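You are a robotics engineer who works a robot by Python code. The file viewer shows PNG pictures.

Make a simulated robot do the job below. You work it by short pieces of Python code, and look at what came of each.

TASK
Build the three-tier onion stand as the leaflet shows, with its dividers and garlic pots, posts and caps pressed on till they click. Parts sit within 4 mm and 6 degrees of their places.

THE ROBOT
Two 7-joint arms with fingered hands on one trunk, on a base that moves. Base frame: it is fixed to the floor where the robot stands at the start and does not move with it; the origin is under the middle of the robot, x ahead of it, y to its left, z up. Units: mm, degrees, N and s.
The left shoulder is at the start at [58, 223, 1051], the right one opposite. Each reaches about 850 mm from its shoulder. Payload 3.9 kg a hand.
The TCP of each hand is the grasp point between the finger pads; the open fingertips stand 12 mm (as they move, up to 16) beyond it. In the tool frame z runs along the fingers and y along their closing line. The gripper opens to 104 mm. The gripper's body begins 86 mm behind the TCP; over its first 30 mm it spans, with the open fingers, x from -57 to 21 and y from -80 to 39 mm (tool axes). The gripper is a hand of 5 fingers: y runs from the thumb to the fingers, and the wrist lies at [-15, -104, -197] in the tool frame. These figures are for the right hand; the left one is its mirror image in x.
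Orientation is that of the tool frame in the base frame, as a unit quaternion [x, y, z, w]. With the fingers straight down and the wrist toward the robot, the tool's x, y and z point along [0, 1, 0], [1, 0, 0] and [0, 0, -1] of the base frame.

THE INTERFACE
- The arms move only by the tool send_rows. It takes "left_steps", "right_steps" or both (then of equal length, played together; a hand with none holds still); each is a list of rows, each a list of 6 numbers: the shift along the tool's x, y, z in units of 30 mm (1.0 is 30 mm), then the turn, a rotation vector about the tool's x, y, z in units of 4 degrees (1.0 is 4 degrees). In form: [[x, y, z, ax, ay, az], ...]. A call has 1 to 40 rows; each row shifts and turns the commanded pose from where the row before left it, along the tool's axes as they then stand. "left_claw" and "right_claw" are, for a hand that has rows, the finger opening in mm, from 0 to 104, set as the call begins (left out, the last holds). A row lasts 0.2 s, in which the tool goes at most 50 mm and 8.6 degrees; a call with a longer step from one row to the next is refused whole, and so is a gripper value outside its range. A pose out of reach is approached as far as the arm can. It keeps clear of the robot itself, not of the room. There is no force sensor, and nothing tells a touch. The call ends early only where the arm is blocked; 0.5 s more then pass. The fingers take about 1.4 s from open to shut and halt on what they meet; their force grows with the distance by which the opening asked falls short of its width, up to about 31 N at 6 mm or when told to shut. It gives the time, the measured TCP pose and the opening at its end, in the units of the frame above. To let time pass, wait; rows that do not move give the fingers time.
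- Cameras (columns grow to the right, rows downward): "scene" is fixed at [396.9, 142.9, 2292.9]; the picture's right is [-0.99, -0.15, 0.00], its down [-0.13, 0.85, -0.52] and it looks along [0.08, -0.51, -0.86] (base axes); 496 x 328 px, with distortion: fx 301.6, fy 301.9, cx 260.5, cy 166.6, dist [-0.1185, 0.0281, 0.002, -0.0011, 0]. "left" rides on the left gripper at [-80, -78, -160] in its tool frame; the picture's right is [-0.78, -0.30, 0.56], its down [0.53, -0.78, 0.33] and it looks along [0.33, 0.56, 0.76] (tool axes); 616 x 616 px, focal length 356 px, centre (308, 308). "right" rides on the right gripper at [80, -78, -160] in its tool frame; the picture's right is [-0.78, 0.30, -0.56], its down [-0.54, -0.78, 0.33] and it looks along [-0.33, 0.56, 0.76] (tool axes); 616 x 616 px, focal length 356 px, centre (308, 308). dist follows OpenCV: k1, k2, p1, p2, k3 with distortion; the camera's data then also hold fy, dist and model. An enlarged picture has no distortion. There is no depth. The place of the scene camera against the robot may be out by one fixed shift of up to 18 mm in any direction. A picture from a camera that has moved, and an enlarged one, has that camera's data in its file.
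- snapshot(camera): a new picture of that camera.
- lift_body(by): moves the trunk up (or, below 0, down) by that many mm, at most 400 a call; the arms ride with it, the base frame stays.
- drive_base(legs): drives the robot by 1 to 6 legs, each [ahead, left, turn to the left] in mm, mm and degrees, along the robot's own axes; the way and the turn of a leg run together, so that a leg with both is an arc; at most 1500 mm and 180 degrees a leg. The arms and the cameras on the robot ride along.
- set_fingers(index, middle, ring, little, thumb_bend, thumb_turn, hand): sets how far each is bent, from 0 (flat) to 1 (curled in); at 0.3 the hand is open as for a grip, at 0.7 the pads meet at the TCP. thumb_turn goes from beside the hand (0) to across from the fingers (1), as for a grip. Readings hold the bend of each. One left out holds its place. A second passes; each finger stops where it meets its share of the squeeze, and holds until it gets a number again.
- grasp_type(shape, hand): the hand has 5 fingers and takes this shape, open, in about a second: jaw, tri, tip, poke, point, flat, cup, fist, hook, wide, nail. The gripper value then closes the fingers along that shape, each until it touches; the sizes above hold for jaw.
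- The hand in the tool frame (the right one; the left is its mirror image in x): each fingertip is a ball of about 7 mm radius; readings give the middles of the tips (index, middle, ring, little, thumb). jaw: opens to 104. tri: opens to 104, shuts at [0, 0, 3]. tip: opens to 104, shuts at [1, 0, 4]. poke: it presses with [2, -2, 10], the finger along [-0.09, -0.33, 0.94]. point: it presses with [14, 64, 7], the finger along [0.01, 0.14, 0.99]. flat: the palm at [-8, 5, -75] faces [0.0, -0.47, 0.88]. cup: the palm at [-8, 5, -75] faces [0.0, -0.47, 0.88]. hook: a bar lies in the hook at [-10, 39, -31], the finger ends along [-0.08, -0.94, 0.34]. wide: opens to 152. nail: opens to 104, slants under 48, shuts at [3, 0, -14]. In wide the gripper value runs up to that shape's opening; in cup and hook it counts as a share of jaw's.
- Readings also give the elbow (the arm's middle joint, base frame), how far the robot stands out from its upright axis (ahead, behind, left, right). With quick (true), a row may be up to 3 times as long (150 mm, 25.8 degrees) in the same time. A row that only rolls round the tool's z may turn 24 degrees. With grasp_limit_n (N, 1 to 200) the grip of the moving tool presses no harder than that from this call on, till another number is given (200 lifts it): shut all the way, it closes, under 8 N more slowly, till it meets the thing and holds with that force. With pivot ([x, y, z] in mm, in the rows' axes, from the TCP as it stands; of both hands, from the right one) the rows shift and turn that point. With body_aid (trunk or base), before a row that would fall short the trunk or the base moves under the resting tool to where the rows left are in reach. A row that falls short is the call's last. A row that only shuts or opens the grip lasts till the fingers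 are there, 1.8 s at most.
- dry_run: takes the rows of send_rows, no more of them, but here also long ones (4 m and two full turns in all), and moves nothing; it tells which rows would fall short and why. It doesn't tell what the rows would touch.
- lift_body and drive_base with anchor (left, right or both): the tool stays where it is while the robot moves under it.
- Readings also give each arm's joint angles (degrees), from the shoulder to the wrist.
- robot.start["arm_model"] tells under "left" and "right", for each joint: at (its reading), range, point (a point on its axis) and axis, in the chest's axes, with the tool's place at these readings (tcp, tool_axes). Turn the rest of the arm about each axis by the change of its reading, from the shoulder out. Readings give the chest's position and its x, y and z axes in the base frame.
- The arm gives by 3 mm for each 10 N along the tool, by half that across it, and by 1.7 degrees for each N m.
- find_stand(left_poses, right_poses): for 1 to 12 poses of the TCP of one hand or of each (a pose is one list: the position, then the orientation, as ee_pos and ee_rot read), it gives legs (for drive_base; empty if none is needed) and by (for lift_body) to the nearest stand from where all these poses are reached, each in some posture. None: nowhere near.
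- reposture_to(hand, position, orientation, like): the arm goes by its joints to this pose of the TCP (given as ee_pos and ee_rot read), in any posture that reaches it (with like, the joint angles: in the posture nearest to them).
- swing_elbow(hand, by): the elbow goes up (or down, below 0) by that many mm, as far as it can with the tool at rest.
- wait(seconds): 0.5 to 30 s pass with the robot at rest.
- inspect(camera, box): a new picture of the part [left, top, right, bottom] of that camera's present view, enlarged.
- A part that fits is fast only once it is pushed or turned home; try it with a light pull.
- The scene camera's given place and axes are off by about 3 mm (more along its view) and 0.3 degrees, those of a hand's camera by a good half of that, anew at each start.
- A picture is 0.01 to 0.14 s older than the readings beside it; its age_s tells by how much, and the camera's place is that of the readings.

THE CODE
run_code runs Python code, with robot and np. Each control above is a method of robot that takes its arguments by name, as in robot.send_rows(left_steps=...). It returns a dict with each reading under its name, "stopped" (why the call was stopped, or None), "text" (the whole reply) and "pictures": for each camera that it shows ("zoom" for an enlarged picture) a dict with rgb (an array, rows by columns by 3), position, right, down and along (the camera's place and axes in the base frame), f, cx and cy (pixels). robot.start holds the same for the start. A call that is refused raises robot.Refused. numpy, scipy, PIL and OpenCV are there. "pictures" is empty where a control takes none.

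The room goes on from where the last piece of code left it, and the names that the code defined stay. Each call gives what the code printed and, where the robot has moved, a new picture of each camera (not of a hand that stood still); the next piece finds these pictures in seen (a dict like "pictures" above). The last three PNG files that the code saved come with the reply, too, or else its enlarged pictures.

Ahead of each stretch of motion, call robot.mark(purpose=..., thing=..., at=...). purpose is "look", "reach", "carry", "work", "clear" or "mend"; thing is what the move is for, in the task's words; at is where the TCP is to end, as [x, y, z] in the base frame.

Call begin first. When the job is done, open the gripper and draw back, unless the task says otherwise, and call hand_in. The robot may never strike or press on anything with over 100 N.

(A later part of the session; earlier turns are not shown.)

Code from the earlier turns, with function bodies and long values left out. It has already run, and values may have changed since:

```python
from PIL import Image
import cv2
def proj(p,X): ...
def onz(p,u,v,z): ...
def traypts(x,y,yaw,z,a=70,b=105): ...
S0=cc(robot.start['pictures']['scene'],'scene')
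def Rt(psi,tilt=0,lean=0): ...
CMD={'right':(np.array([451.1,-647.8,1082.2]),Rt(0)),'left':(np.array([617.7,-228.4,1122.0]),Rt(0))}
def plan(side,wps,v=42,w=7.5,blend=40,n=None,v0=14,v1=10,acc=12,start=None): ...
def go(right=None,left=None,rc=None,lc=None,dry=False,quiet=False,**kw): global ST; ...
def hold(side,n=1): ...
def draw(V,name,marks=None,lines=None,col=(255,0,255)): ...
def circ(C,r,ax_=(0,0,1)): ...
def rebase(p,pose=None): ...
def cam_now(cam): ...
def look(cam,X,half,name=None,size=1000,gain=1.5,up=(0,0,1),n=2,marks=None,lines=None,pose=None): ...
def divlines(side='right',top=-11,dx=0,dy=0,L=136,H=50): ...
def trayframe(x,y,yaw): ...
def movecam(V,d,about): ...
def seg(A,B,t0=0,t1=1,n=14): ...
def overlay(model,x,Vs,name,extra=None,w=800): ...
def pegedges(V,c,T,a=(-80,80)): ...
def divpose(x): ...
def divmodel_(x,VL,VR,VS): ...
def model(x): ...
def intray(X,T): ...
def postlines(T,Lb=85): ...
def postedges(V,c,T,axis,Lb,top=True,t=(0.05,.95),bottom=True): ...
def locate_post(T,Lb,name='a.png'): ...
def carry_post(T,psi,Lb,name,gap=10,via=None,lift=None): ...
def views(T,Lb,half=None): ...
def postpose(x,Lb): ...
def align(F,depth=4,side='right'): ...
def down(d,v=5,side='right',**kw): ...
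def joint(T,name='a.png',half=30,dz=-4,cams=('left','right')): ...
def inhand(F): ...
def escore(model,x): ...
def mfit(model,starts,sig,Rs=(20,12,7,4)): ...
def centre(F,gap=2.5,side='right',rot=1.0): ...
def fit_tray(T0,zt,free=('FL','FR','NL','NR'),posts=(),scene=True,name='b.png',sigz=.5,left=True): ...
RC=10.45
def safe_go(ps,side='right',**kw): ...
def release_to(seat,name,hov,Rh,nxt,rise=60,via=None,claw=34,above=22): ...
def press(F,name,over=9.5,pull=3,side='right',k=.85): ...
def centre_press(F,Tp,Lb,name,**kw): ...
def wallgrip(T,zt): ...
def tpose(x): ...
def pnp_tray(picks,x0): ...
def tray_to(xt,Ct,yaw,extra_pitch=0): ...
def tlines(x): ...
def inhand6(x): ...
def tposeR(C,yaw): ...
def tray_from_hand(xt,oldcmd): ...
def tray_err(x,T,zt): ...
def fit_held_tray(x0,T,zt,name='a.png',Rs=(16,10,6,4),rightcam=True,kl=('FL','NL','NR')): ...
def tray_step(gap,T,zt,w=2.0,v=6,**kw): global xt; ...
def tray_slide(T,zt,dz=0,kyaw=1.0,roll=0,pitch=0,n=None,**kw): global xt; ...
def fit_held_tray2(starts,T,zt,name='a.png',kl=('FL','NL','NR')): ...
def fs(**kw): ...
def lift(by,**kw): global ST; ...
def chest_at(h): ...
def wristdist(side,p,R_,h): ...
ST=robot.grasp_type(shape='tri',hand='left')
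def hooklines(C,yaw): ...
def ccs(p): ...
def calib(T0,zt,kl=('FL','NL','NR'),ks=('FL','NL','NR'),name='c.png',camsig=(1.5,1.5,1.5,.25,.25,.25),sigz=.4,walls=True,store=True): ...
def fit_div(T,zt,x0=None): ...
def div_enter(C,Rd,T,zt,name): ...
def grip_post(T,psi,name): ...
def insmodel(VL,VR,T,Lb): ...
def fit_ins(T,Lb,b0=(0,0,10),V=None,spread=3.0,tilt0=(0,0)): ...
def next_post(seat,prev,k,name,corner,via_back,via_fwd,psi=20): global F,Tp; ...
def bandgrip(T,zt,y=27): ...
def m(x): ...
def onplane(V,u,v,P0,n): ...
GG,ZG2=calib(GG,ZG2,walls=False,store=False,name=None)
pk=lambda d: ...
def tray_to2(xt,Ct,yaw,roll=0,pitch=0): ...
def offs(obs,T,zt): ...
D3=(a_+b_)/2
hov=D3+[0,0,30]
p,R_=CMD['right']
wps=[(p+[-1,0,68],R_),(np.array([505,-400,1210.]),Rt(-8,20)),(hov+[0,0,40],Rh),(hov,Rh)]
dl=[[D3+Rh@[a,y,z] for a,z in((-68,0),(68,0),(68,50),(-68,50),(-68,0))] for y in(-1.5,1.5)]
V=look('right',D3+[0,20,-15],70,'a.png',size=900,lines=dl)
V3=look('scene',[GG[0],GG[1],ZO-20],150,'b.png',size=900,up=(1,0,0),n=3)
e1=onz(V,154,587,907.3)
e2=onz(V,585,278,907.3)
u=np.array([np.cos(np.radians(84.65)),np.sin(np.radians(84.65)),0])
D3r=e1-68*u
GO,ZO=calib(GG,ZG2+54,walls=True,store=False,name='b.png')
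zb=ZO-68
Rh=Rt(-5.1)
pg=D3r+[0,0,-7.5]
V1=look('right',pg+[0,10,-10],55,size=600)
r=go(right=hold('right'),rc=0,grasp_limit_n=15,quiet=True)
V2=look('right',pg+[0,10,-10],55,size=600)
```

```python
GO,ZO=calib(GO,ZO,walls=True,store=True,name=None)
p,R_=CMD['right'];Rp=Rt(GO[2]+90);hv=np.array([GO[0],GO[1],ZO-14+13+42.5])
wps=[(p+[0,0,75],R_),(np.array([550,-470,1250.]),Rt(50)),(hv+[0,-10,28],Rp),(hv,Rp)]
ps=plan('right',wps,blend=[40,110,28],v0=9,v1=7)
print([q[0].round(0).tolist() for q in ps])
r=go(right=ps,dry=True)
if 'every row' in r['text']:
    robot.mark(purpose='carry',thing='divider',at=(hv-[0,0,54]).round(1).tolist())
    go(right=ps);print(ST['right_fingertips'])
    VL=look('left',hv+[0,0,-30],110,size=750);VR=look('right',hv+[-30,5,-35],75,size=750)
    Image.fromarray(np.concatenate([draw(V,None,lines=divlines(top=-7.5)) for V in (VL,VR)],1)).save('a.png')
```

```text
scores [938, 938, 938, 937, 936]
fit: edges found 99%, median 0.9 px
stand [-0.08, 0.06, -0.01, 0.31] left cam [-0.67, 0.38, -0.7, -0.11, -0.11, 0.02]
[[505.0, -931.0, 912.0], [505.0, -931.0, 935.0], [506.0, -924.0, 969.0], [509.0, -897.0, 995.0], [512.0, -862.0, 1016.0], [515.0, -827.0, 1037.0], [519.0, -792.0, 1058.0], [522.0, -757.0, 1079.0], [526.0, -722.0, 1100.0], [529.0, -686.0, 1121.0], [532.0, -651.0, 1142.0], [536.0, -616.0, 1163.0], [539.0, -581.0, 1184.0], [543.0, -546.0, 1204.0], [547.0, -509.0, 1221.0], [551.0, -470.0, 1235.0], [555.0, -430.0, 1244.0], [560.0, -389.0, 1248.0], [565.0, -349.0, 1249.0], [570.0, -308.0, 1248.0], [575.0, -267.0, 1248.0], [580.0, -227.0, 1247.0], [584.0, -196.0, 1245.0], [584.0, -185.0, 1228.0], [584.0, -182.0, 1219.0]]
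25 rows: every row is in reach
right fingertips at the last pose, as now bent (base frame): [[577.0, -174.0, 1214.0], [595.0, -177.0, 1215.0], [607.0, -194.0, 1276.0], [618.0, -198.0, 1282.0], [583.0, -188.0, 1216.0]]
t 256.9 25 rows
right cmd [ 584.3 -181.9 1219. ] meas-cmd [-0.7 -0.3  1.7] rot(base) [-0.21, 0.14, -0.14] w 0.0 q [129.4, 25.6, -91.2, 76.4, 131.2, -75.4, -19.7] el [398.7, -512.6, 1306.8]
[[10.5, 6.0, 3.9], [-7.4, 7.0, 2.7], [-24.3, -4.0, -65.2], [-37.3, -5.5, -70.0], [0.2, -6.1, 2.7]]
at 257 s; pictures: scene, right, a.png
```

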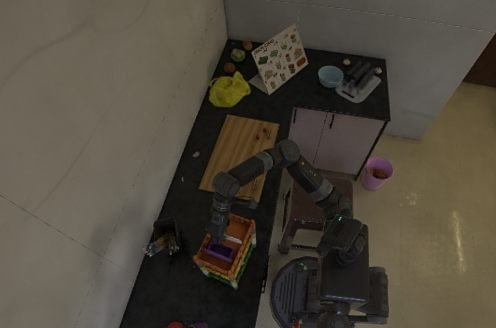

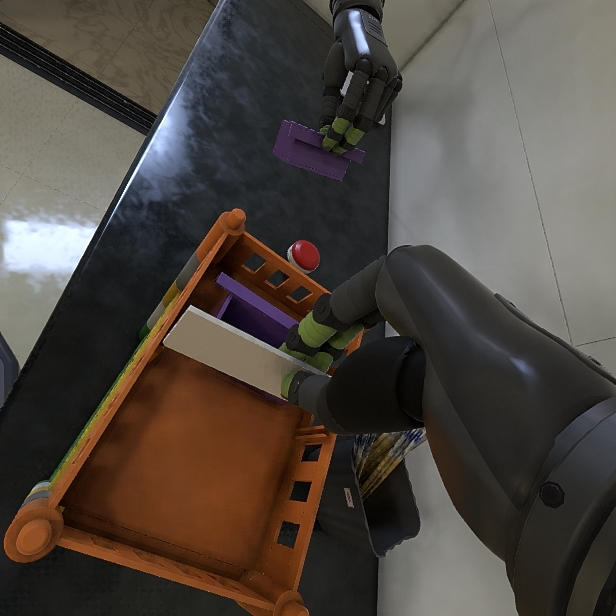

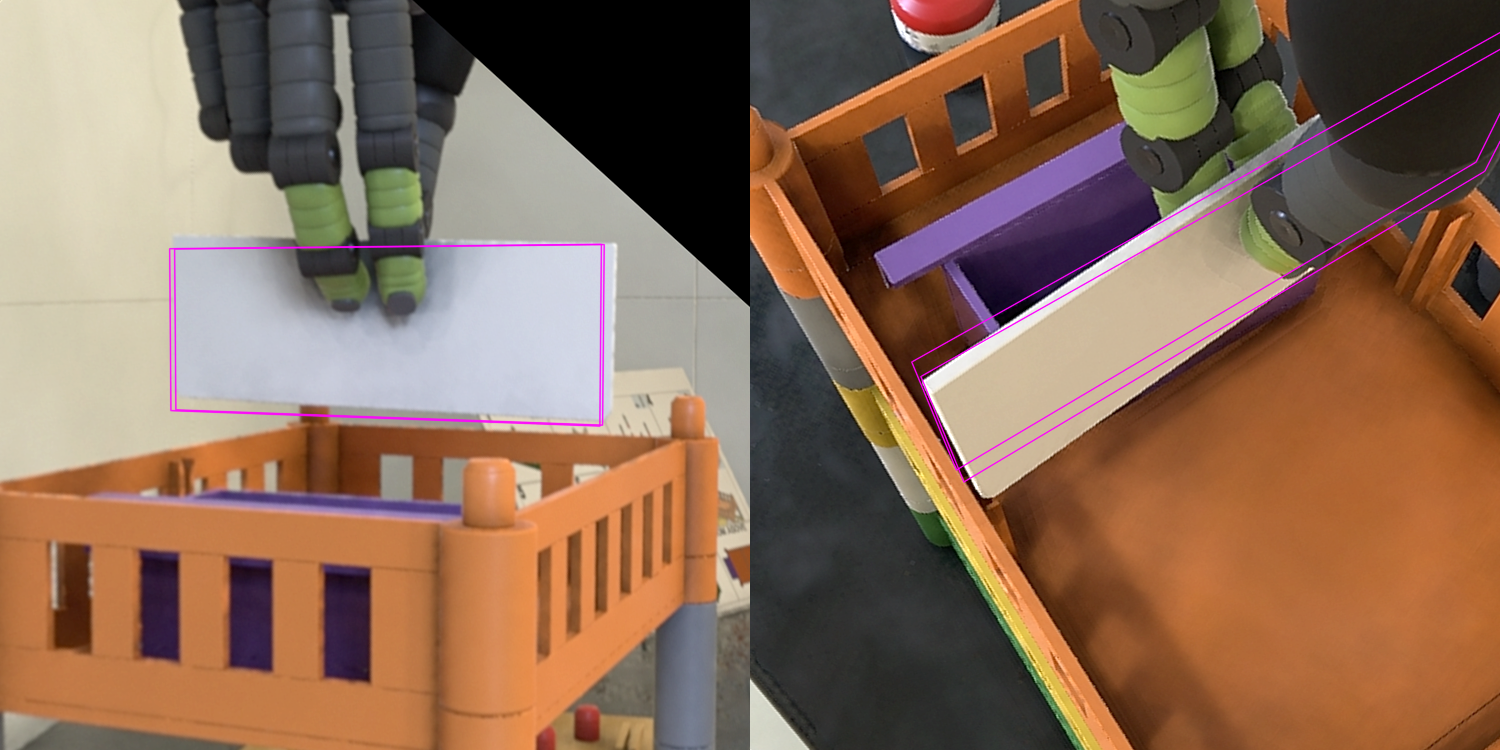

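```python
def fit_div2(T,zt,z0=2.0,starts=None):
    p=CMD['right'][0]
    VL=look('left',p+[0,0,-30],100);VR=look('right',p+[-30,5,-35],75)
    pts=traypts(*T,zt);Vp={k:look('right',pts[k]-[0,0,10],22,size=500) for k in('NL','NR')}
    Vr=look('right',trayframe(*T)(66,0,zt-30),25,size=500);f=trayframe(*T)
    def model(x):
        E=divmodel_(x,VL,VR,None)
        for k,V in Vp.items():
            c=movecam(V,x[6:12],p);E+=pegedges(V,c,pts[k],(-170,170) if k=='NR' else (-80,80))
        return E
    S=[np.r_[dx,0,z0,3,0,yw,cx,cy,0,0,0,0,136,50] for dx,yw,cx,cy in((0,0,0,0),(0,2.5,0,0),(0,-2.5,0,0),(2,2.5,1,-1),(2,-2.5,-2,1),(2,2.5,-1.5,1.5),(2,4,0,0),(2,-4,0,0))]
    x,cv_=mfit(model,S,[3,3,3,4,3,3,2,2,2,.15,.15,.15,.2,.2],Rs=(26,16,10,6,4))
    print(x.round(2).tolist());C,Rd=divpose(x)
    for a in(1,-1):print([intray(C+Rd@[a*x[12]/2,0,b*x[13]/2],np.array(T)) for b in(1,-1)])
    overlay(model,x,[VL,VR],'a.png',w=800)
    ex=[(Vr,movecam(Vr,x[6:12],p),seg(f(68.4,0,zt-18),f(68.4,0,zt-60)))]
    overlay(model,x,list(Vp.values())+[Vr],'b.png',w=400,extra=ex);return C,Rd
Cd,Rd=fit_div2(GO,ZO)
```

```text
scores [1097, 1095, 1094, 1023, 1022, 990, 983, 779]
fit: edges found 99%, median 0.5 px
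[1.92, -1.3, 1.15, 3.19, -1.48, -4.14, -2.21, -0.99, 1.03, 0.11, -0.33, -0.17, 135.71, 49.61]
[array([ -68.9,   -7.6, 1177.5]), array([ -70.3,   -4.9, 1227. ])]
[array([  66.4,    2.3, 1180.7]), array([  65. ,    5. , 1230.3])]
at 257 s; pictures: a.png, b.png
```

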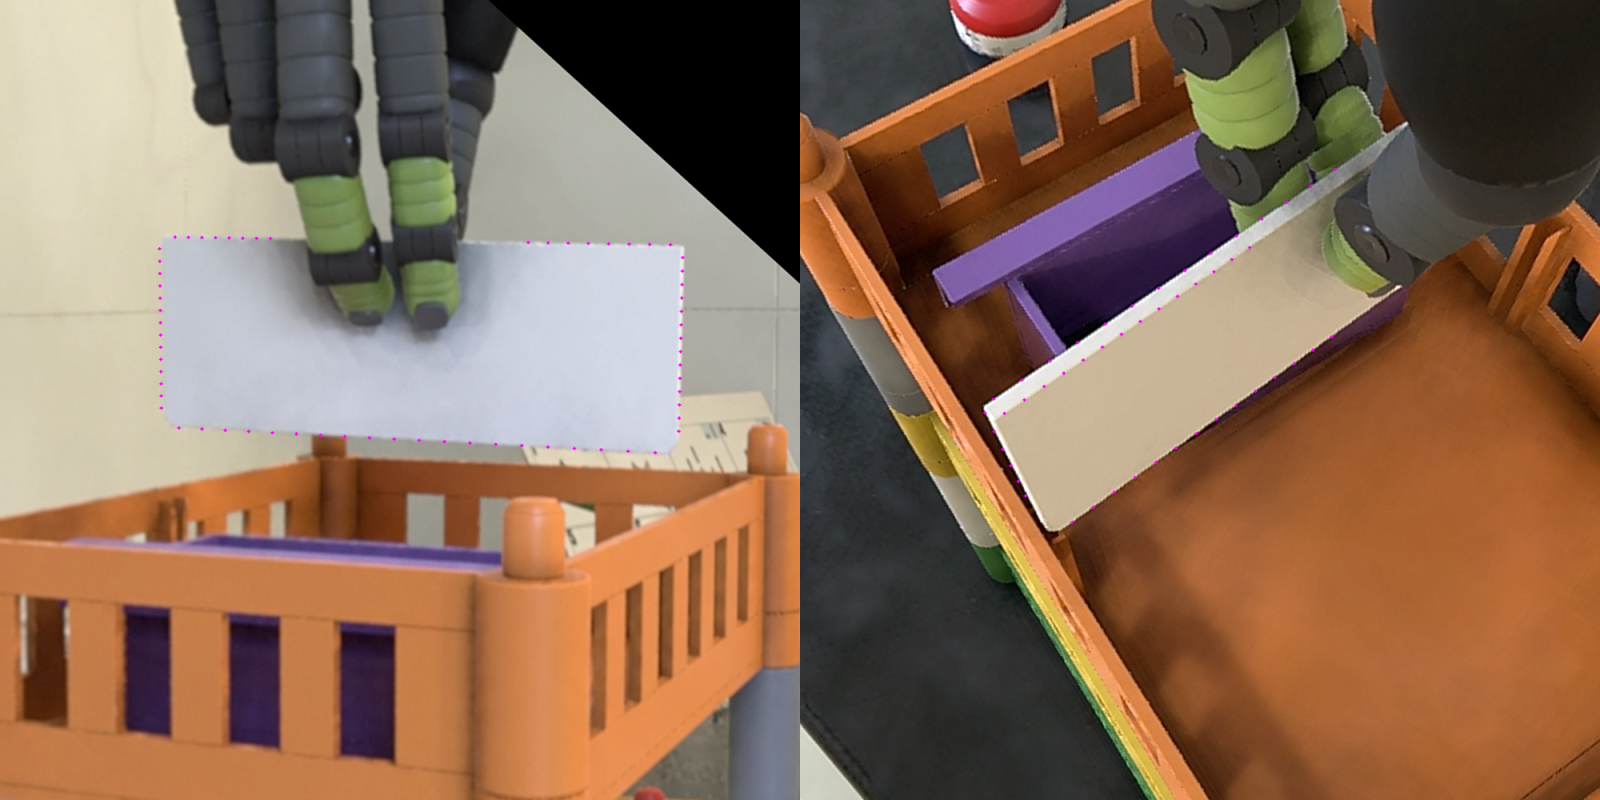

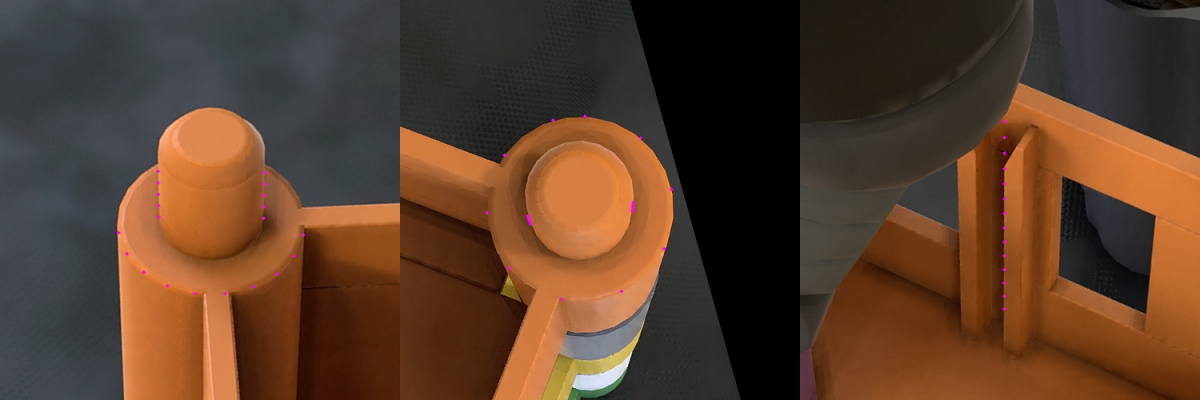

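```python
div_enter(Cd,Rd,GO,ZO,'divider');print(ST['right_fingertips'])
```

```text
t 258.5 6 rows
right cmd [ 586.7 -182.2 1191.7] meas-cmd [-0.6 -1.  -0.2] rot(base) [-0.09, 0.31, -0.06] w 0.0 q [127.2, 29.4, -93.2, 83.2, 129.4, -67.6, -15.0] el [398.4, -530.9, 1292.8]
[[10.5, 6.0, 3.9], [-7.4, 7.0, 2.7], [-24.3, -4.0, -65.2], [-37.3, -5.5, -70.0], [0.2, -6.1, 2.7]]
at 258 s; pictures: scene, right, a.png
```

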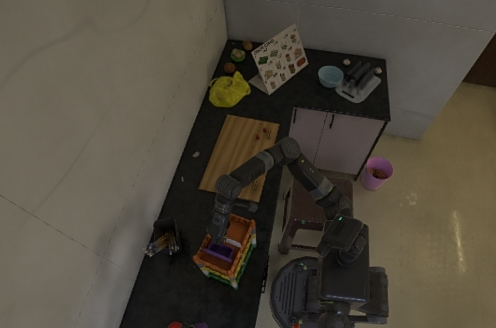

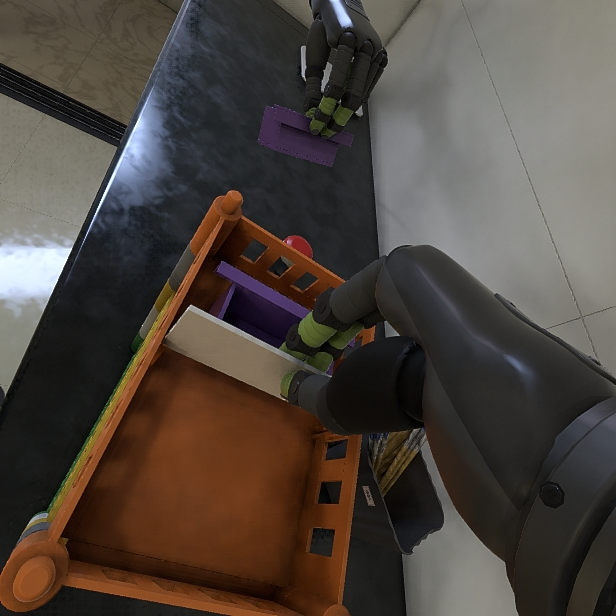

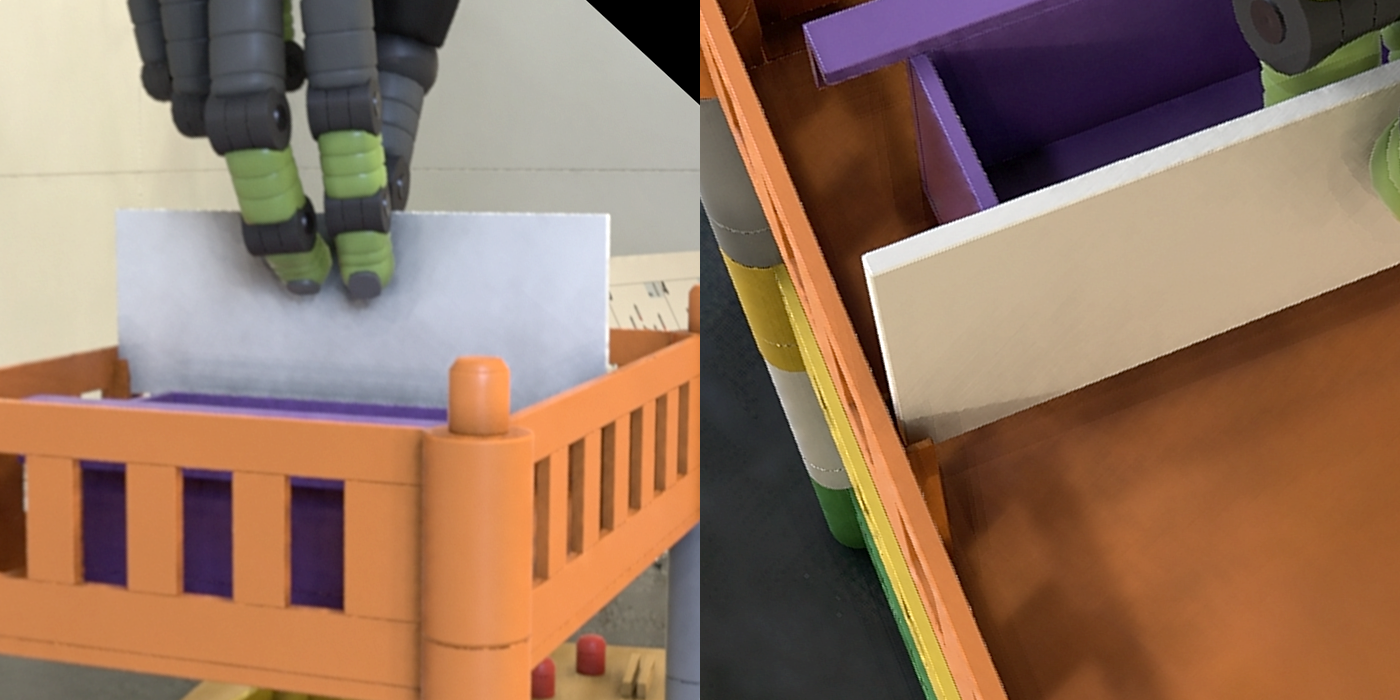

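```python
p,R_=CMD['right']
safe_go(plan('right',[(p-[0,0,31],R_)],v=10,v0=7,v1=4))
Va=look('left',[GO[0],GO[1],ZO-12],90,size=600);Vb=look('right',trayframe(*GO)(-35,0,ZO-25),55,size=600)
robot.mark(purpose='clear',thing='divider',at=(p+[0,0,25]).round(1).tolist())
go(right=hold('right'),rc=9,quiet=True);print(ST['right_fingertips'])
Vc=look('left',[GO[0],GO[1],ZO-12],90,size=600);Vd=look('right',trayframe(*GO)(-35,0,ZO-25),55,size=600)
Image.fromarray(np.concatenate([np.concatenate([draw(V,None) for V in (Va,Vb)],1),np.concatenate([draw(V,None) for V in (Vc,Vd)],1)],0)).save('a.png')
```

```text
t 259.6 4 rows
right cmd [ 586.7 -182.2 1160.7] meas-cmd [0.4 1.5 0.4] rot(base) [0.0, 0.19, -0.29] w 0.0 q [124.7, 31.0, -93.8, 87.6, 126.8, -64.1, -14.0] el [397.2, -540.5, 1277.2]
[[9.4, 12.1, 3.5], [-9.4, 13.6, 4.1], [-25.7, -7.3, -57.5], [-37.5, -8.7, -64.0], [0.7, -11.1, 2.8]]
at 261 s; pictures: scene, right, a.png
```

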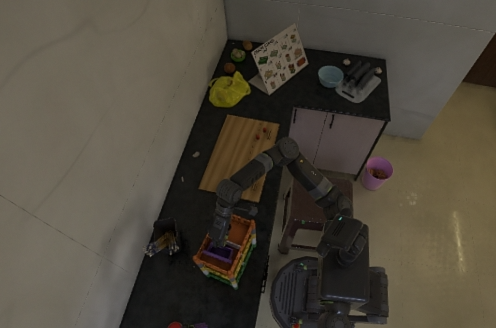

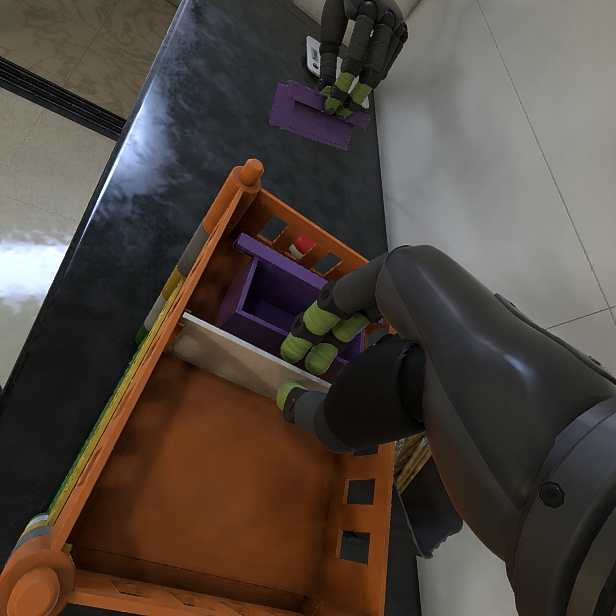

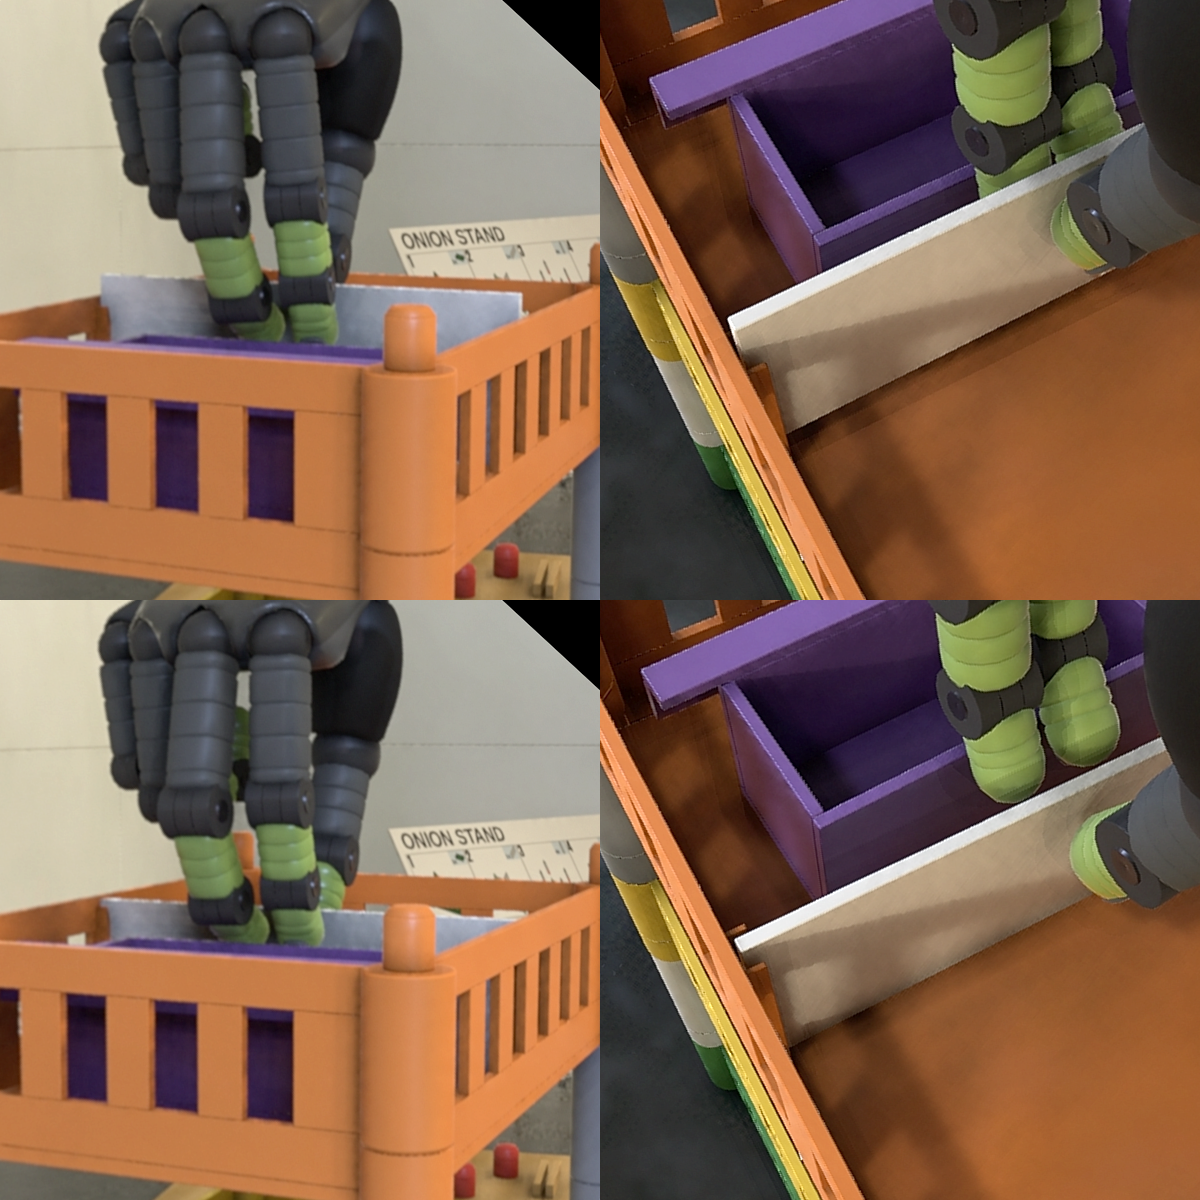

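```python
p,R_=CMD['right'];ZC=883.5
CAPS={1:np.array([571.7,-642.6,ZC]),2:np.array([508.6,-668.5,ZC]),3:np.array([568.9,-895.6,ZC]),4:np.array([537.6,-953.3,ZC])}
hov=CAPS[1]+[0,0,28];Rh=Rt(10)
ps=plan('right',[(p+[0,-1,58],R_),(np.array([575,-420,1205.]),Rt(50)),(hov+[0,0,50],Rh),(hov,Rh)],blend=[30,80,45],v0=10)
print([q[0].round(0).tolist() for q in ps])
robot.mark(purpose='reach',thing='red cap',at=(CAPS[1]-[0,0,8]).round(1).tolist())
safe_go(ps)
T=CAPS[1]
V=look('right',T-[0,0,12],30,'a.png',size=700,lines=[circ(T,7.5),circ(T-[0,0,4],RC),circ(T-[0,0,26],RC)])
V3=look('scene',[GO[0],GO[1],ZO-20],150,'b.png',size=800,up=(1,0,0),n=3)
```

```text
[[587.0, -182.0, 1173.0], [587.0, -183.0, 1196.0], [586.0, -206.0, 1217.0], [584.0, -246.0, 1215.0], [582.0, -286.0, 1213.0], [580.0, -326.0, 1210.0], [578.0, -366.0, 1207.0], [576.0, -405.0, 1195.0], [575.0, -440.0, 1176.0], [574.0, -470.0, 1150.0], [574.0, -498.0, 1120.0], [573.0, -525.0, 1090.0], [573.0, -552.0, 1061.0], [573.0, -579.0, 1031.0], [572.0, -606.0, 1001.0], [572.0, -632.0, 972.0], [572.0, -642.0, 944.0], [572.0, -643.0, 922.0], [572.0, -643.0, 912.0]]
t 265.4 19 rows
right cmd [ 571.7 -642.6  911.5] meas-cmd [-3.4 -0.5 -2.2] rot(base) [0.15, 0.18, -0.18] w 10.2 q [112.5, 90.0, -112.1, 101.4, 88.2, -49.4, 1.9] el [168.5, -715.9, 1131.3]
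at 265 s; pictures: scene, right, a.png, b.png
```

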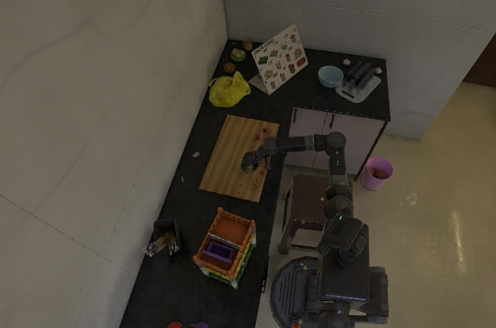

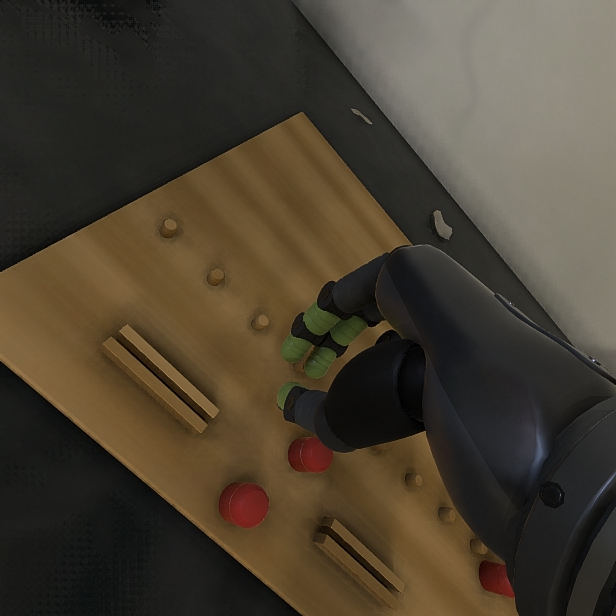

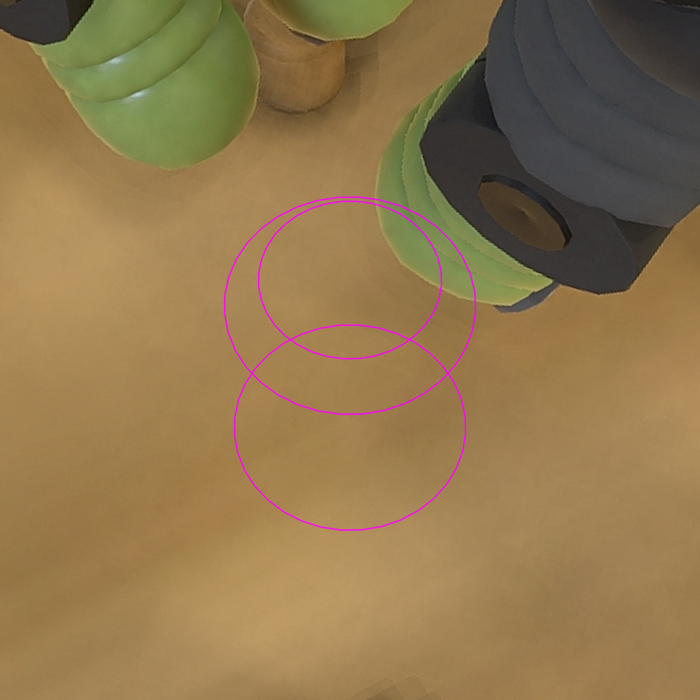

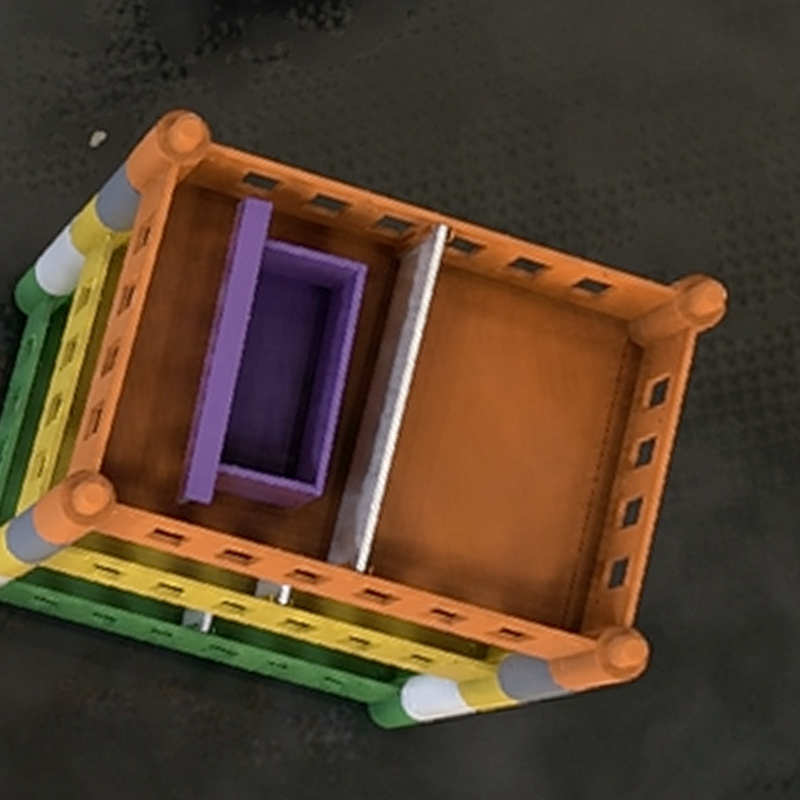

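```python
VA=look('right',[520,-660,870],60,'a.png',size=800)
s0=robot.start['pictures']['scene'];s1=seen['scene']
def crop(p,X,h=22):
    u,v=proj(p,X)[0];return cv2.resize(p['rgb'][int(v-h):int(v+h),int(u-h):int(u+h)],(600,600),interpolation=cv2.INTER_CUBIC)
Image.fromarray(np.clip(np.concatenate([crop(s0,[540,-660,870]),crop(s1,[540,-660,870])],1)*1.6,0,255).astype(np.uint8)).save('b.png')
raw=ccs(rebase(cam_now('right'),None))
print(onz(raw,318,455,ZC),onz(raw,250,507,ZC))
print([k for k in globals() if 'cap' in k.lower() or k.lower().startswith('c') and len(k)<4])
```

```text
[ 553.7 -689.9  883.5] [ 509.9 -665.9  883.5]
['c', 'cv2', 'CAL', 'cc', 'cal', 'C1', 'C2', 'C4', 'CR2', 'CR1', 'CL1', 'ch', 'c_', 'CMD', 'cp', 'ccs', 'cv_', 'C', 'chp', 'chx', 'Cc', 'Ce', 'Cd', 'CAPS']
at 265 s; pictures: a.png, b.png
```

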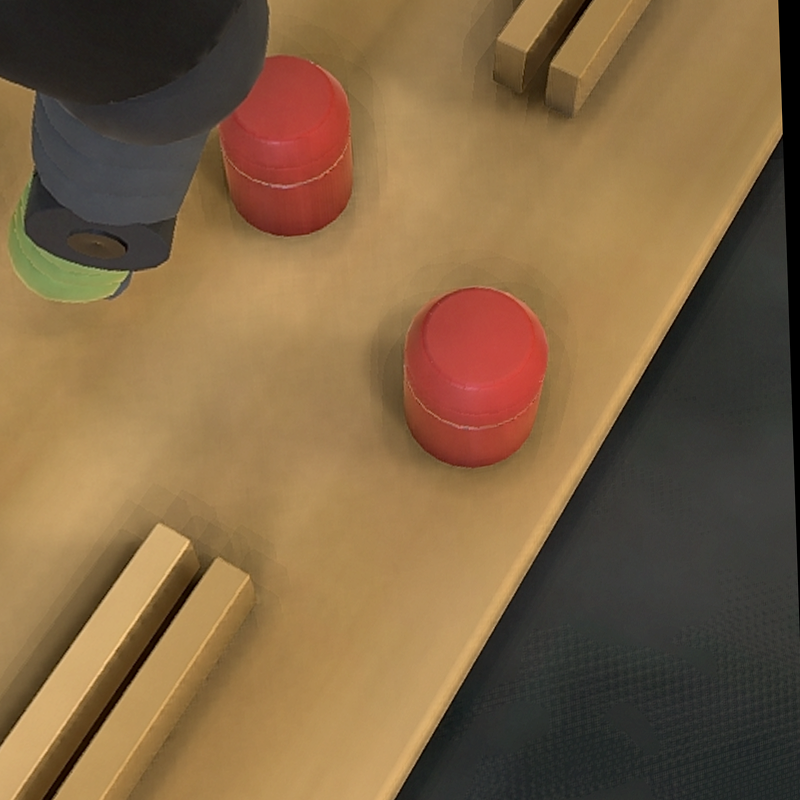

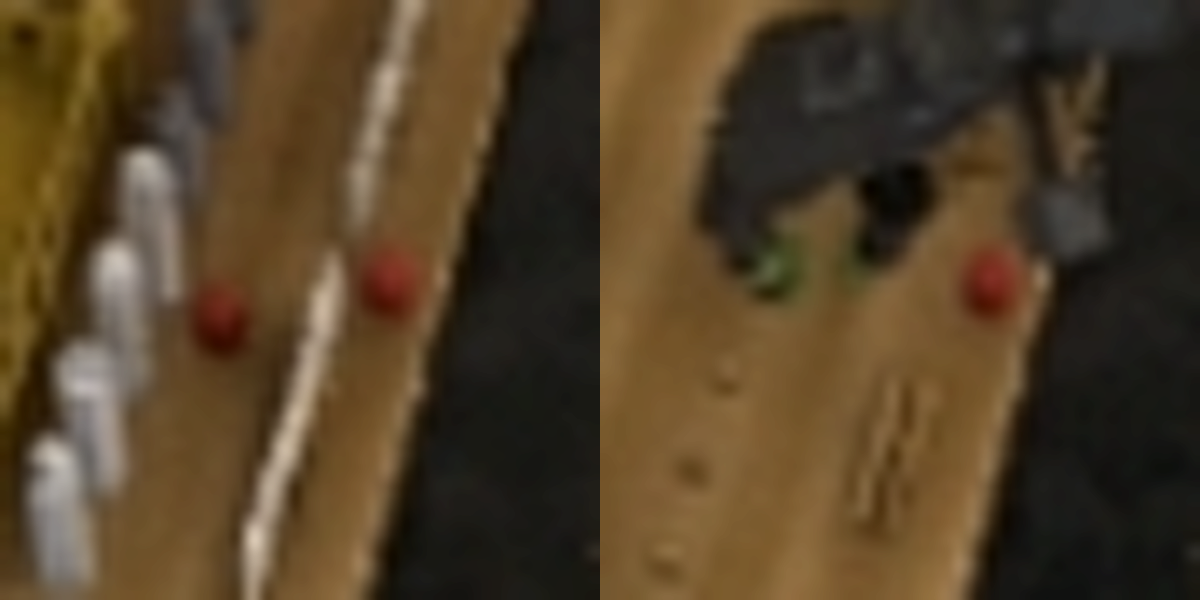

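```python
import os,glob
fs=sorted(glob.glob('*'),key=os.path.getmtime);print(os.getcwd(),len(fs),fs[:30],fs[-10:])
cands=[]
def walk(o,nm,d=0):
    if d>3:return
    if isinstance(o,dict):
        if 'rgb' in o and 'position' in o and isinstance(o['rgb'],np.ndarray):cands.append((nm,o))
        else:
            for k,v in o.items():walk(v,nm+'/'+str(k),d+1)
    elif isinstance(o,(list,tuple)) and len(o)<200:
        for i,v in enumerate(o):walk(v,nm+'/'+str(i),d+1)
for k,v in list(globals().items()):
    if k not in('cands','robot') and not k.startswith('__'):walk(v,k)
out=[]
for nm,o in cands:
    try:
        X=np.array([562,-665,875.]);uv=proj(o,X)[0];H_,W_=o['rgb'].shape[:2]
        if (X-o['position'])@o['along']>0 and 0<uv[0]<W_ and 0<uv[1]<H_:out.append((nm,o['rgb'].shape,np.round(o['position'])))
    except Exception as e:pass
for o in out:print(o)
```

```text
/workdir/runs/start0 7 ['now.json', 'printed.txt', 'leaf.png', 'c.png', 'a.png', 'b.png', 'pics'] ['now.json', 'printed.txt', 'leaf.png', 'c.png', 'a.png', 'b.png', 'pics']
('seen/scene', (328, 496, 3), array([ 397.,  143., 2293.]))
('seen/right', (616, 616, 3), array([ 480., -579., 1073.]))
('seen/left', (616, 616, 3), array([ 513.,  269., 1217.]))
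('s1', (328, 496, 3), array([ 397.,  143., 2293.]))
('s2', (324, 496, 3), array([ 397.,  143., 2293.]))
('R2', (616, 616, 3), array([ 256., -404., 1243.]))
('OBS/11/0', (616, 616, 3), array([ 256., -404., 1243.]))
('OBS/12/0', (324, 496, 3), array([ 397.,  143., 2293.]))
('OBS/13/0', (616, 616, 3), array([ 256., -404., 1243.]))
('OBS/14/0', (324, 496, 3), array([ 397.,  143., 2293.]))
('OBS/15/0', (616, 616, 3), array([ 256., -404., 1243.]))
('OBS/16/0', (324, 496, 3), array([ 397.,  143., 2293.]))
('OBS/17/0', (616, 616, 3), array([ 256., -404., 1243.]))
('OBS/18/0', (324, 496, 3), array([ 397.,  143., 2293.]))
('OBS/19/0', (616, 616, 3), array([ 256., -404., 1243.]))
('OBS/21/0', (616, 616, 3), array([ 256., -404., 1243.]))
('OBS/23/0', (616, 616, 3), array([ 256., -404., 1243.]))
('OBS/24/0', (324, 496, 3), array([ 397.,  143., 2293.]))
('OBS/25/0', (616, 616, 3), array([ 256., -404., 1243.]))
('OBS/26/0', (324, 496, 3), array([ 397.,  143., 2293.]))
('OBS/42/0', (616, 616, 3), array([ 373., -568., 1243.]))
('OBS/43/0', (616, 616, 3), array([ 373., -568., 1243.]))
('OBS/44/0', (616, 616, 3), array([ 373., -568., 1243.]))
('OBS/45/0', (616, 616, 3), array([ 373., -568., 1243.]))
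('OBS/46/0', (616, 616, 3), array([ 373., -568., 1243.]))
('OBS/47/0', (616, 616, 3), array([ 373., -568., 1243.]))
('OBS/48/0', (616, 616, 3), array([ 373., -568., 1243.]))
('OBS/49/0', (616, 616, 3), array([ 373., -568., 1243.]))
('OBS/50/0', (616, 616, 3), array([ 373., -568., 1243.]))
('OBS/51/0', (616, 616, 3), array([ 373., -568., 1243.]))
('OBS/52/0', (616, 616, 3), array([ 373., -568., 1243.]))
('OBS/53/0', (616, 616, 3), array([ 373., -568., 1243.]))
('OBS/59/0', (324, 496, 3), array([ 397.,  143., 2293.]))
('OBS/60/0', (324, 496, 3), array([ 397.,  143., 2293.]))
('OBS/61/0', (324, 496, 3), array([ 397.,  143., 2293.]))
('OBS/62/0', (324, 496, 3), array([ 397.,  143., 2293.]))
('OBS/63/0', (324, 496, 3), array([ 397.,  143., 2293.]))
('OBS/64/0', (324, 496, 3), array([ 397.,  143., 2293.]))
('OBS/65/0', (324, 496, 3), array([ 397.,  143., 2293.]))
('OBS/66/0', (324, 496, 3), array([ 397.,  143., 2293.]))
('OBS/67/0', (324, 496, 3), array([ 397.,  143., 2293.]))
('OBS/77/0', (616, 616, 3), array([ 515.,  262., 1090.]))
('OBS/78/0', (616, 616, 3), array([ 515.,  262., 1090.]))
('OBS/79/0', (616, 616, 3), array([ 515.,  262., 1090.]))
('OBS/80/0', (616, 616, 3), array([ 515.,  262., 1090.]))
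('OBS/81/0', (616, 616, 3), array([ 515.,  262., 1090.]))
('OBS/82/0', (616, 616, 3), array([ 515.,  262., 1090.]))
('OBS/83/0', (616, 616, 3), array([ 515.,  262., 1090.]))
('OBS/84/0', (616, 616, 3), array([ 515.,  262., 1090.]))
('OBS/85/0', (616, 616, 3), array([ 515.,  262., 1090.]))
('OBS/86/0', (616, 616, 3), array([ 465., -507., 1097.]))
('OBS/87/0', (616, 616, 3), array([ 465., -507., 1097.]))
('OBS/88/0', (616, 616, 3), array([ 465., -507., 1097.]))
('OBS/89/0', (616, 616, 3), array([ 465., -507., 1097.]))
('OBS/90/0', (616, 616, 3), array([ 515.,  262., 1090.]))
('OBS/91/0', (616, 616, 3), array([ 515.,  262., 1090.]))
('OBS/92/0', (616, 616, 3), array([ 515.,  262., 1090.]))
('OBS/93/0', (616, 616, 3), array([ 515.,  262., 1090.]))
('OBS/94/0', (616, 616, 3), array([ 515.,  262., 1090.]))
('OBS/95/0', (616, 616, 3), array([ 515.,  262., 1090.]))
('OBS/96/0', (616, 616, 3), array([ 515.,  262., 1090.]))
('OBS/107/0', (616, 616, 3), array([ 465., -507., 1097.]))
('OBS/108/0', (616, 616, 3), array([ 465., -507., 1097.]))
('OBS/109/0', (616, 616, 3), array([ 515.,  262., 1090.]))
('OBS/110/0', (616, 616, 3), array([ 515.,  262., 1090.]))
('S0', (328, 496, 3), array([ 398.,  145., 2288.]))
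('s4', (324, 496, 3), array([ 397.,  143., 2293.]))
('C2', (324, 496, 3), array([ 398.,  145., 2288.]))
('C4', (324, 496, 3), array([ 398.,  145., 2288.]))
('CR2', (616, 616, 3), array([ 256., -404., 1243.]))
('R0', (616, 616, 3), array([ 256., -404., 1243.]))
('R5', (616, 616, 3), array([ 373., -568., 1243.]))
('V', (700, 700, 3), array([ 480., -577., 1073.]))
('F/V/0', (1000, 1000, 3), array([ 514.,  272., 1215.]))
('Fold/V/0', (1000, 1000, 3), array([ 514.,  263., 1090.]))
('VA', (800, 800, 3), array([ 480., -577., 1073.]))
('s0', (328, 496, 3), array([ 397.,  143., 2293.]))
('raw', (616, 616, 3), array([ 480., -577., 1073.]))
at 265 s; pictures: none, as the robot has not moved
```

```python
fs=sorted(glob.glob('pics/*scene*.png'),key=os.path.getmtime);print(len(fs),fs[:3],fs[-3:])
ua,ub=proj(S0,[571.7,-642.6,873])[0],proj(S0,[553.7,-689.9,873])[0]
def red(im,uv):
    u,v=int(uv[0]),int(uv[1]);q=im[v-1:v+2,u-1:u+2].astype(float).mean((0,1));return round(q[0]/(q[1]+1),1)
ims=[np.array(Image.open(f).convert('RGB')) for f in fs]
print([(os.path.basename(f).split('_')[0],red(im,ua),red(im,ub)) for f,im in zip(fs,ims) if im.shape[0]==328])
```

```text
142 ['pics/001_scene.png', 'pics/257_scene.png', 'pics/1090_scene.png'] ['pics/683_scene.png', 'pics/636_scene.png', 'pics/840_scene.png']
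[('001', np.float64(2.3), np.float64(1.4)), ('257', np.float64(2.4), np.float64(1.4)), ('1090', np.float64(2.2), np.float64(1.4)), ('447', np.float64(2.5), np.float64(1.3)), ('571', np.float64(2.3), np.float64(1.4)), ('970', np.float64(2.3), np.float64(1.4)), ('522', np.float64(2.3), np.float64(1.4)), ('1165', np.float64(2.3), np.float64(1.4)), ('984', np.float64(2.3), np.float64(1.4)), ('1046', np.float64(2.3), np.float64(1.4)), ('1002', np.float64(2.3), np.float64(1.4)), ('080', np.float64(2.3), np.float64(1.4)), ('718', np.float64(1.1), np.float64(1.0)), ('1065', np.float64(2.2), np.float64(1.3)), ('624', np.float64(2.3), np.float64(1.4)), ('330', np.float64(2.4), np.float64(1.1)), ('1184', np.float64(2.2), np.float64(1.4)), ('1285', np.float64(1.3), np.float64(1.3)), ('1017', np.float64(2.4), np.float64(1.4)), ('604', np.float64(2.3), np.float64(1.4)), ('349', np.float64(2.3), np.float64(1.4)), ('000', np.float64(2.3), np.float64(1.4)), ('385', np.float64(2.3), np.float64(1.3)), ('628', np.float64(2.3), np.float64(1.4)), ('928', np.float64(2.3), np.float64(1.4)), ('1024', np.float64(2.3), np.float64(1.4)), ('962', np.float64(2.3), np.float64(1.4)), ('537', np.float64(2.3), np.float64(1.4)), ('067', np.float64(2.3), np.float64(1.4)), ('169', np.float64(1.0), np.float64(1.0)), ('147', np.float64(2.3), np.float64(1.4)), ('640', np.float64(2.3), np.float64(1.3)), ('753', np.float64(1.0), np.float64(1.1)), ('510', np.float64(2.4), np.float64(1.3)), ('1161', np.float64(2.3), np.float64(1.4)), ('915', np.float64(2.2), np.float64(1.4)), ('767', np.float64(2.3), np.float64(1.3)), ('677', np.float64(2.3), np.float64(1.4)), ('1106', np.float64(2.3), np.float64(1.4)), ('1289', np.float64(1.3), np.float64(1.2)), ('439', np.float64(2.5), np.float64(1.1)), ('1195', np.float64(2.2),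 np.float64(1.4)), ('821', np.float64(2.3), np.float64(1.4)), ('1121', np.float64(2.2), np.float64(1.4)), ('1155', np.float64(2.3), np.float64(1.3)), ('654', np.float64(2.3), np.float64(1.4)), ('302', np.float64(2.3), np.float64(1.4)), ('294', np.float64(2.3), np.float64(1.4)), ('506', np.float64(2.5), np.float64(1.3)), ('466', np.float64(2.6), np.float64(1.2)), ('083', np.float64(1.0), np.float64(1.0)), ('612', np.float64(2.3), np.float64(1.4)), ('585', np.float64(2.3), np.float64(1.4)), ('454', np.float64(2.5), np.float64(1.3)), ('1006', np.float64(2.3), np.float64(1.4)), ('668', np.float64(2.3), np.float64(1.4)), ('1058', np.float64(2.2), np.float64(1.4)), ('1212', np.float64(2.2), np.float64(1.3)), ('529', np.float64(2.4), np.float64(1.4)), ('966', np.float64(2.3), np.float64(1.4)), ('209', np.float64(2.4), np.float64(1.4)), ('914', np.float64(2.2), np.float64(1.4)), ('244', np.float64(2.3), np.float64(1.4)), ('698', np.float64(2.3), np.float64(1.4)), ('803', np.float64(2.3), np.float64(1.4)), ('418', np.float64(2.4), np.float64(1.4)), ('178', np.float64(2.4), np.float64(1.4)), ('107', np.float64(1.0), np.float64(1.0)), ('998', np.float64(2.4), np.float64(1.4)), ('1191', np.float64(2.2), np.float64(1.4)), ('369', np.float64(2.3), np.float64(1.4)), ('498', np.float64(2.5), np.float64(1.4)), ('450', np.float64(2.6), np.float64(1.3)), ('722', np.float64(1.1), np.float64(1.0)), ('1072', np.float64(2.2), np.float64(1.3)), ('1159', np.float64(2.3), np.float64(1.4)), ('280', np.float64(1.0), np.float64(1.3)), ('118', np.float64(1.8), np.float64(1.3)), ('519', np.float64(2.3), np.float64(1.4)), ('195', np.float64(2.3), np.float64(1.4)), ('980', np.float64(2.3), np.float64(1.4)), ('115', np.float64(1.8), np.float64(1.4)), ('1223', np.float64(2.3), np.float64(1.4)), ('1279', np.float64(1.0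), np.float64(1.0)), ('778', np.float64(2.3), np.float64(1.4)), ('142', np.float64(2.1), np.float64(1.4)), ('357', np.float64(2.3), np.float64(1.4)), ('563', np.float64(2.3), np.float64(1.4)), ('233', np.float64(2.3), np.float64(1.4)), ('276', np.float64(1.0), np.float64(1.3)), ('055', np.float64(2.3), np.float64(1.4)), ('1199', np.float64(2.2), np.float64(1.4)), ('217', np.float64(2.3), np.float64(1.4)), ('692', np.float64(2.3), np.float64(1.4)), ('575', np.float64(2.3), np.float64(1.4)), ('707', np.float64(1.1), np.float64(1.0)), ('732', np.float64(1.1), np.float64(1.0)), ('158', np.float64(1.5), np.float64(1.0)), ('253', np.float64(2.3), np.float64(1.4)), ('1239', np.float64(1.0), np.float64(1.0)), ('486', np.float64(2.4), np.float64(1.3)), ('1170', np.float64(2.2), np.float64(1.3)), ('225', np.float64(2.3), np.float64(1.4)), ('600', np.float64(2.3), np.float64(1.4)), ('052', np.float64(2.3), np.float64(1.4)), ('263', np.float64(1.1), np.float64(1.3)), ('988', np.float64(2.3), np.float64(1.4)), ('399', np.float64(2.4), np.float64(1.4)), ('895', np.float64(2.2), np.float64(1.4)), ('533', np.float64(2.3), np.float64(1.4)), ('714', np.float64(1.0), np.float64(1.0)), ('616', np.float64(2.3), np.float64(1.4)), ('547', np.float64(2.3), np.float64(1.4)), ('469', np.float64(2.5), np.float64(1.2)), ('163', np.float64(1.5), np.float64(1.0)), ('489', np.float64(2.5), np.float64(1.4)), ('955', np.float64(2.4), np.float64(1.4)), ('1011', np.float64(2.3), np.float64(1.4)), ('430', np.float64(2.5), np.float64(1.4)), ('314', np.float64(2.3), np.float64(1.4)), ('949', np.float64(2.4), np.float64(1.4)), ('877', np.float64(1.0), np.float64(1.1)), ('1227', np.float64(2.2), np.float64(1.4)), ('338', np.float64(2.4), np.float64(1.1)), ('1219', np.float64(2.3), np.float64(1.3)), ('858', np.float64(1.0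), np.float64(1.2)), ('1263', np.float64(1.1), np.float64(1.0)), ('1174', np.float64(2.3), np.float64(1.4)), ('1137', np.float64(2.2), np.float64(1.4)), ('098', np.float64(1.0), np.float64(1.0)), ('1180', np.float64(2.2), np.float64(1.3)), ('069', np.float64(2.3), np.float64(1.4)), ('334', np.float64(2.5), np.float64(1.1)), ('272', np.float64(1.0), np.float64(1.3)), ('477', np.float64(2.5), np.float64(1.2)), ('670', np.float64(2.3), np.float64(1.4)), ('943', np.float64(2.3), np.float64(1.4)), ('1039', np.float64(2.2), np.float64(1.4)), ('502', np.float64(2.5), np.float64(1.3)), ('683', np.float64(2.3), np.float64(1.4)), ('636', np.float64(2.4), np.float64(1.4)), ('840', np.float64(2.3), np.float64(1.4))]
at 265 s; pictures: none, as the robot has not moved
```

```python
P=[[571.7,-642.6,870],[553.7,-689.9,870],[509.9,-665.9,870],[568.9,-895.6,870],[537.6,-953.3,870]]
print(proj(Vc,P).round(0))
Vn=look('left',[545,-750,880],110,size=700,marks=P)
fs2=sorted(glob.glob('pics/*'),key=lambda f:int(os.path.basename(f).split('_')[0]) if os.path.basename(f).split('_')[0].isdigit() else -1)
print([os.path.basename(f) for f in fs2 if 'zoom' not in f][-16:])
row=[]
for n_ in ('1227','1239','1263','1279','1285'):
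    im=np.array(Image.open(f'pics/{n_}_scene.png').convert('RGB'));row.append(cv2.resize(im[148:192,232:276],(380,380),interpolation=cv2.INTER_CUBIC))
Image.fromarray(np.clip(np.concatenate(row,1)*1.6,0,255).astype(np.uint8)).save('b.png')
Image.fromarray(np.concatenate([draw(Vn,None,marks=P),cv2.resize(draw(Vc,None,marks=P),(700,700))],1)).save('a.png')
print(ST['text'])
```

```text
[[438. 698.]
 [471. 673.]
 [540. 690.]
 [464. 580.]
 [506. 561.]]
['1282_right.png', '1282_right.json', '1285_scene.png', '1285_scene.json', '1289_scene.png', '1289_right.json', '1289_left.json', '1289_scene.json', '1289_right.png', '1289_left.png', '1290_right.png', '1290_right.json', '1293_right.png', '1293_right.json', '1294_left.json', '1294_left.png']
time: 265.4
left_ee_pos: [641.3, 145.7, 1132.8]
left_ee_rot: [0.938, 0.157, 0.05, 0.305]
left_grip_width: 6.1
left_shape: tri
left_bend: [0.69, 0.69, 1.0, 1.0, 0.68, 1.0]
left_fingertips: [[-9.5, 10.3, 2.4], [8.9, 9.2, 2.8], [25.1, -4.0, -66.2], [37.4, -6.2, -69.8], [-0.5, -9.5, 3.1]]
left_joint angles: [102.1, 66.7, -82.7, 72.5, 154.8, -71.7, -67.5]
left_elbow: [295.6, 351.4, 1151.6]
right_ee_pos: [568.3, -643.1, 909.3]
right_ee_rot: [0.644, 0.765, 0.0, -0.002]
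right_grip_width: 10.2
right_shape: tri
right_bend: [0.66, 0.66, 0.95, 0.96, 0.66, 1.0]
right_fingertips: [[9.4, 12.1, 3.5], [-9.0, 11.5, 4.7], [-25.1, -7.1, -55.7], [-36.5, -7.7, -60.7], [0.7, -11.1, 2.8]]
right_joint angles: [112.5, 90.0, -112.1, 101.4, 88.2, -49.4, 1.9]
right_elbow: [168.5, -715.9, 1131.3]
right joints allow a turn about the tool's z of: [170.0, -160.0]
trunk travel left (down, up): [-249.0, 143.0]
robot x, y, heading: [118.1, -167.3, -0.2]
stands out: [571.0, 394.0, 578.0, 607.0]
chest position: [110.2, -164.5, 1133.2]
chest axes: [[0.9972, -0.0015, -0.0747], [0.0015, 1.0, 0.0002], [0.0747, -0.0004, 0.9972]]
at 265 s; pictures: b.png, a.png
```

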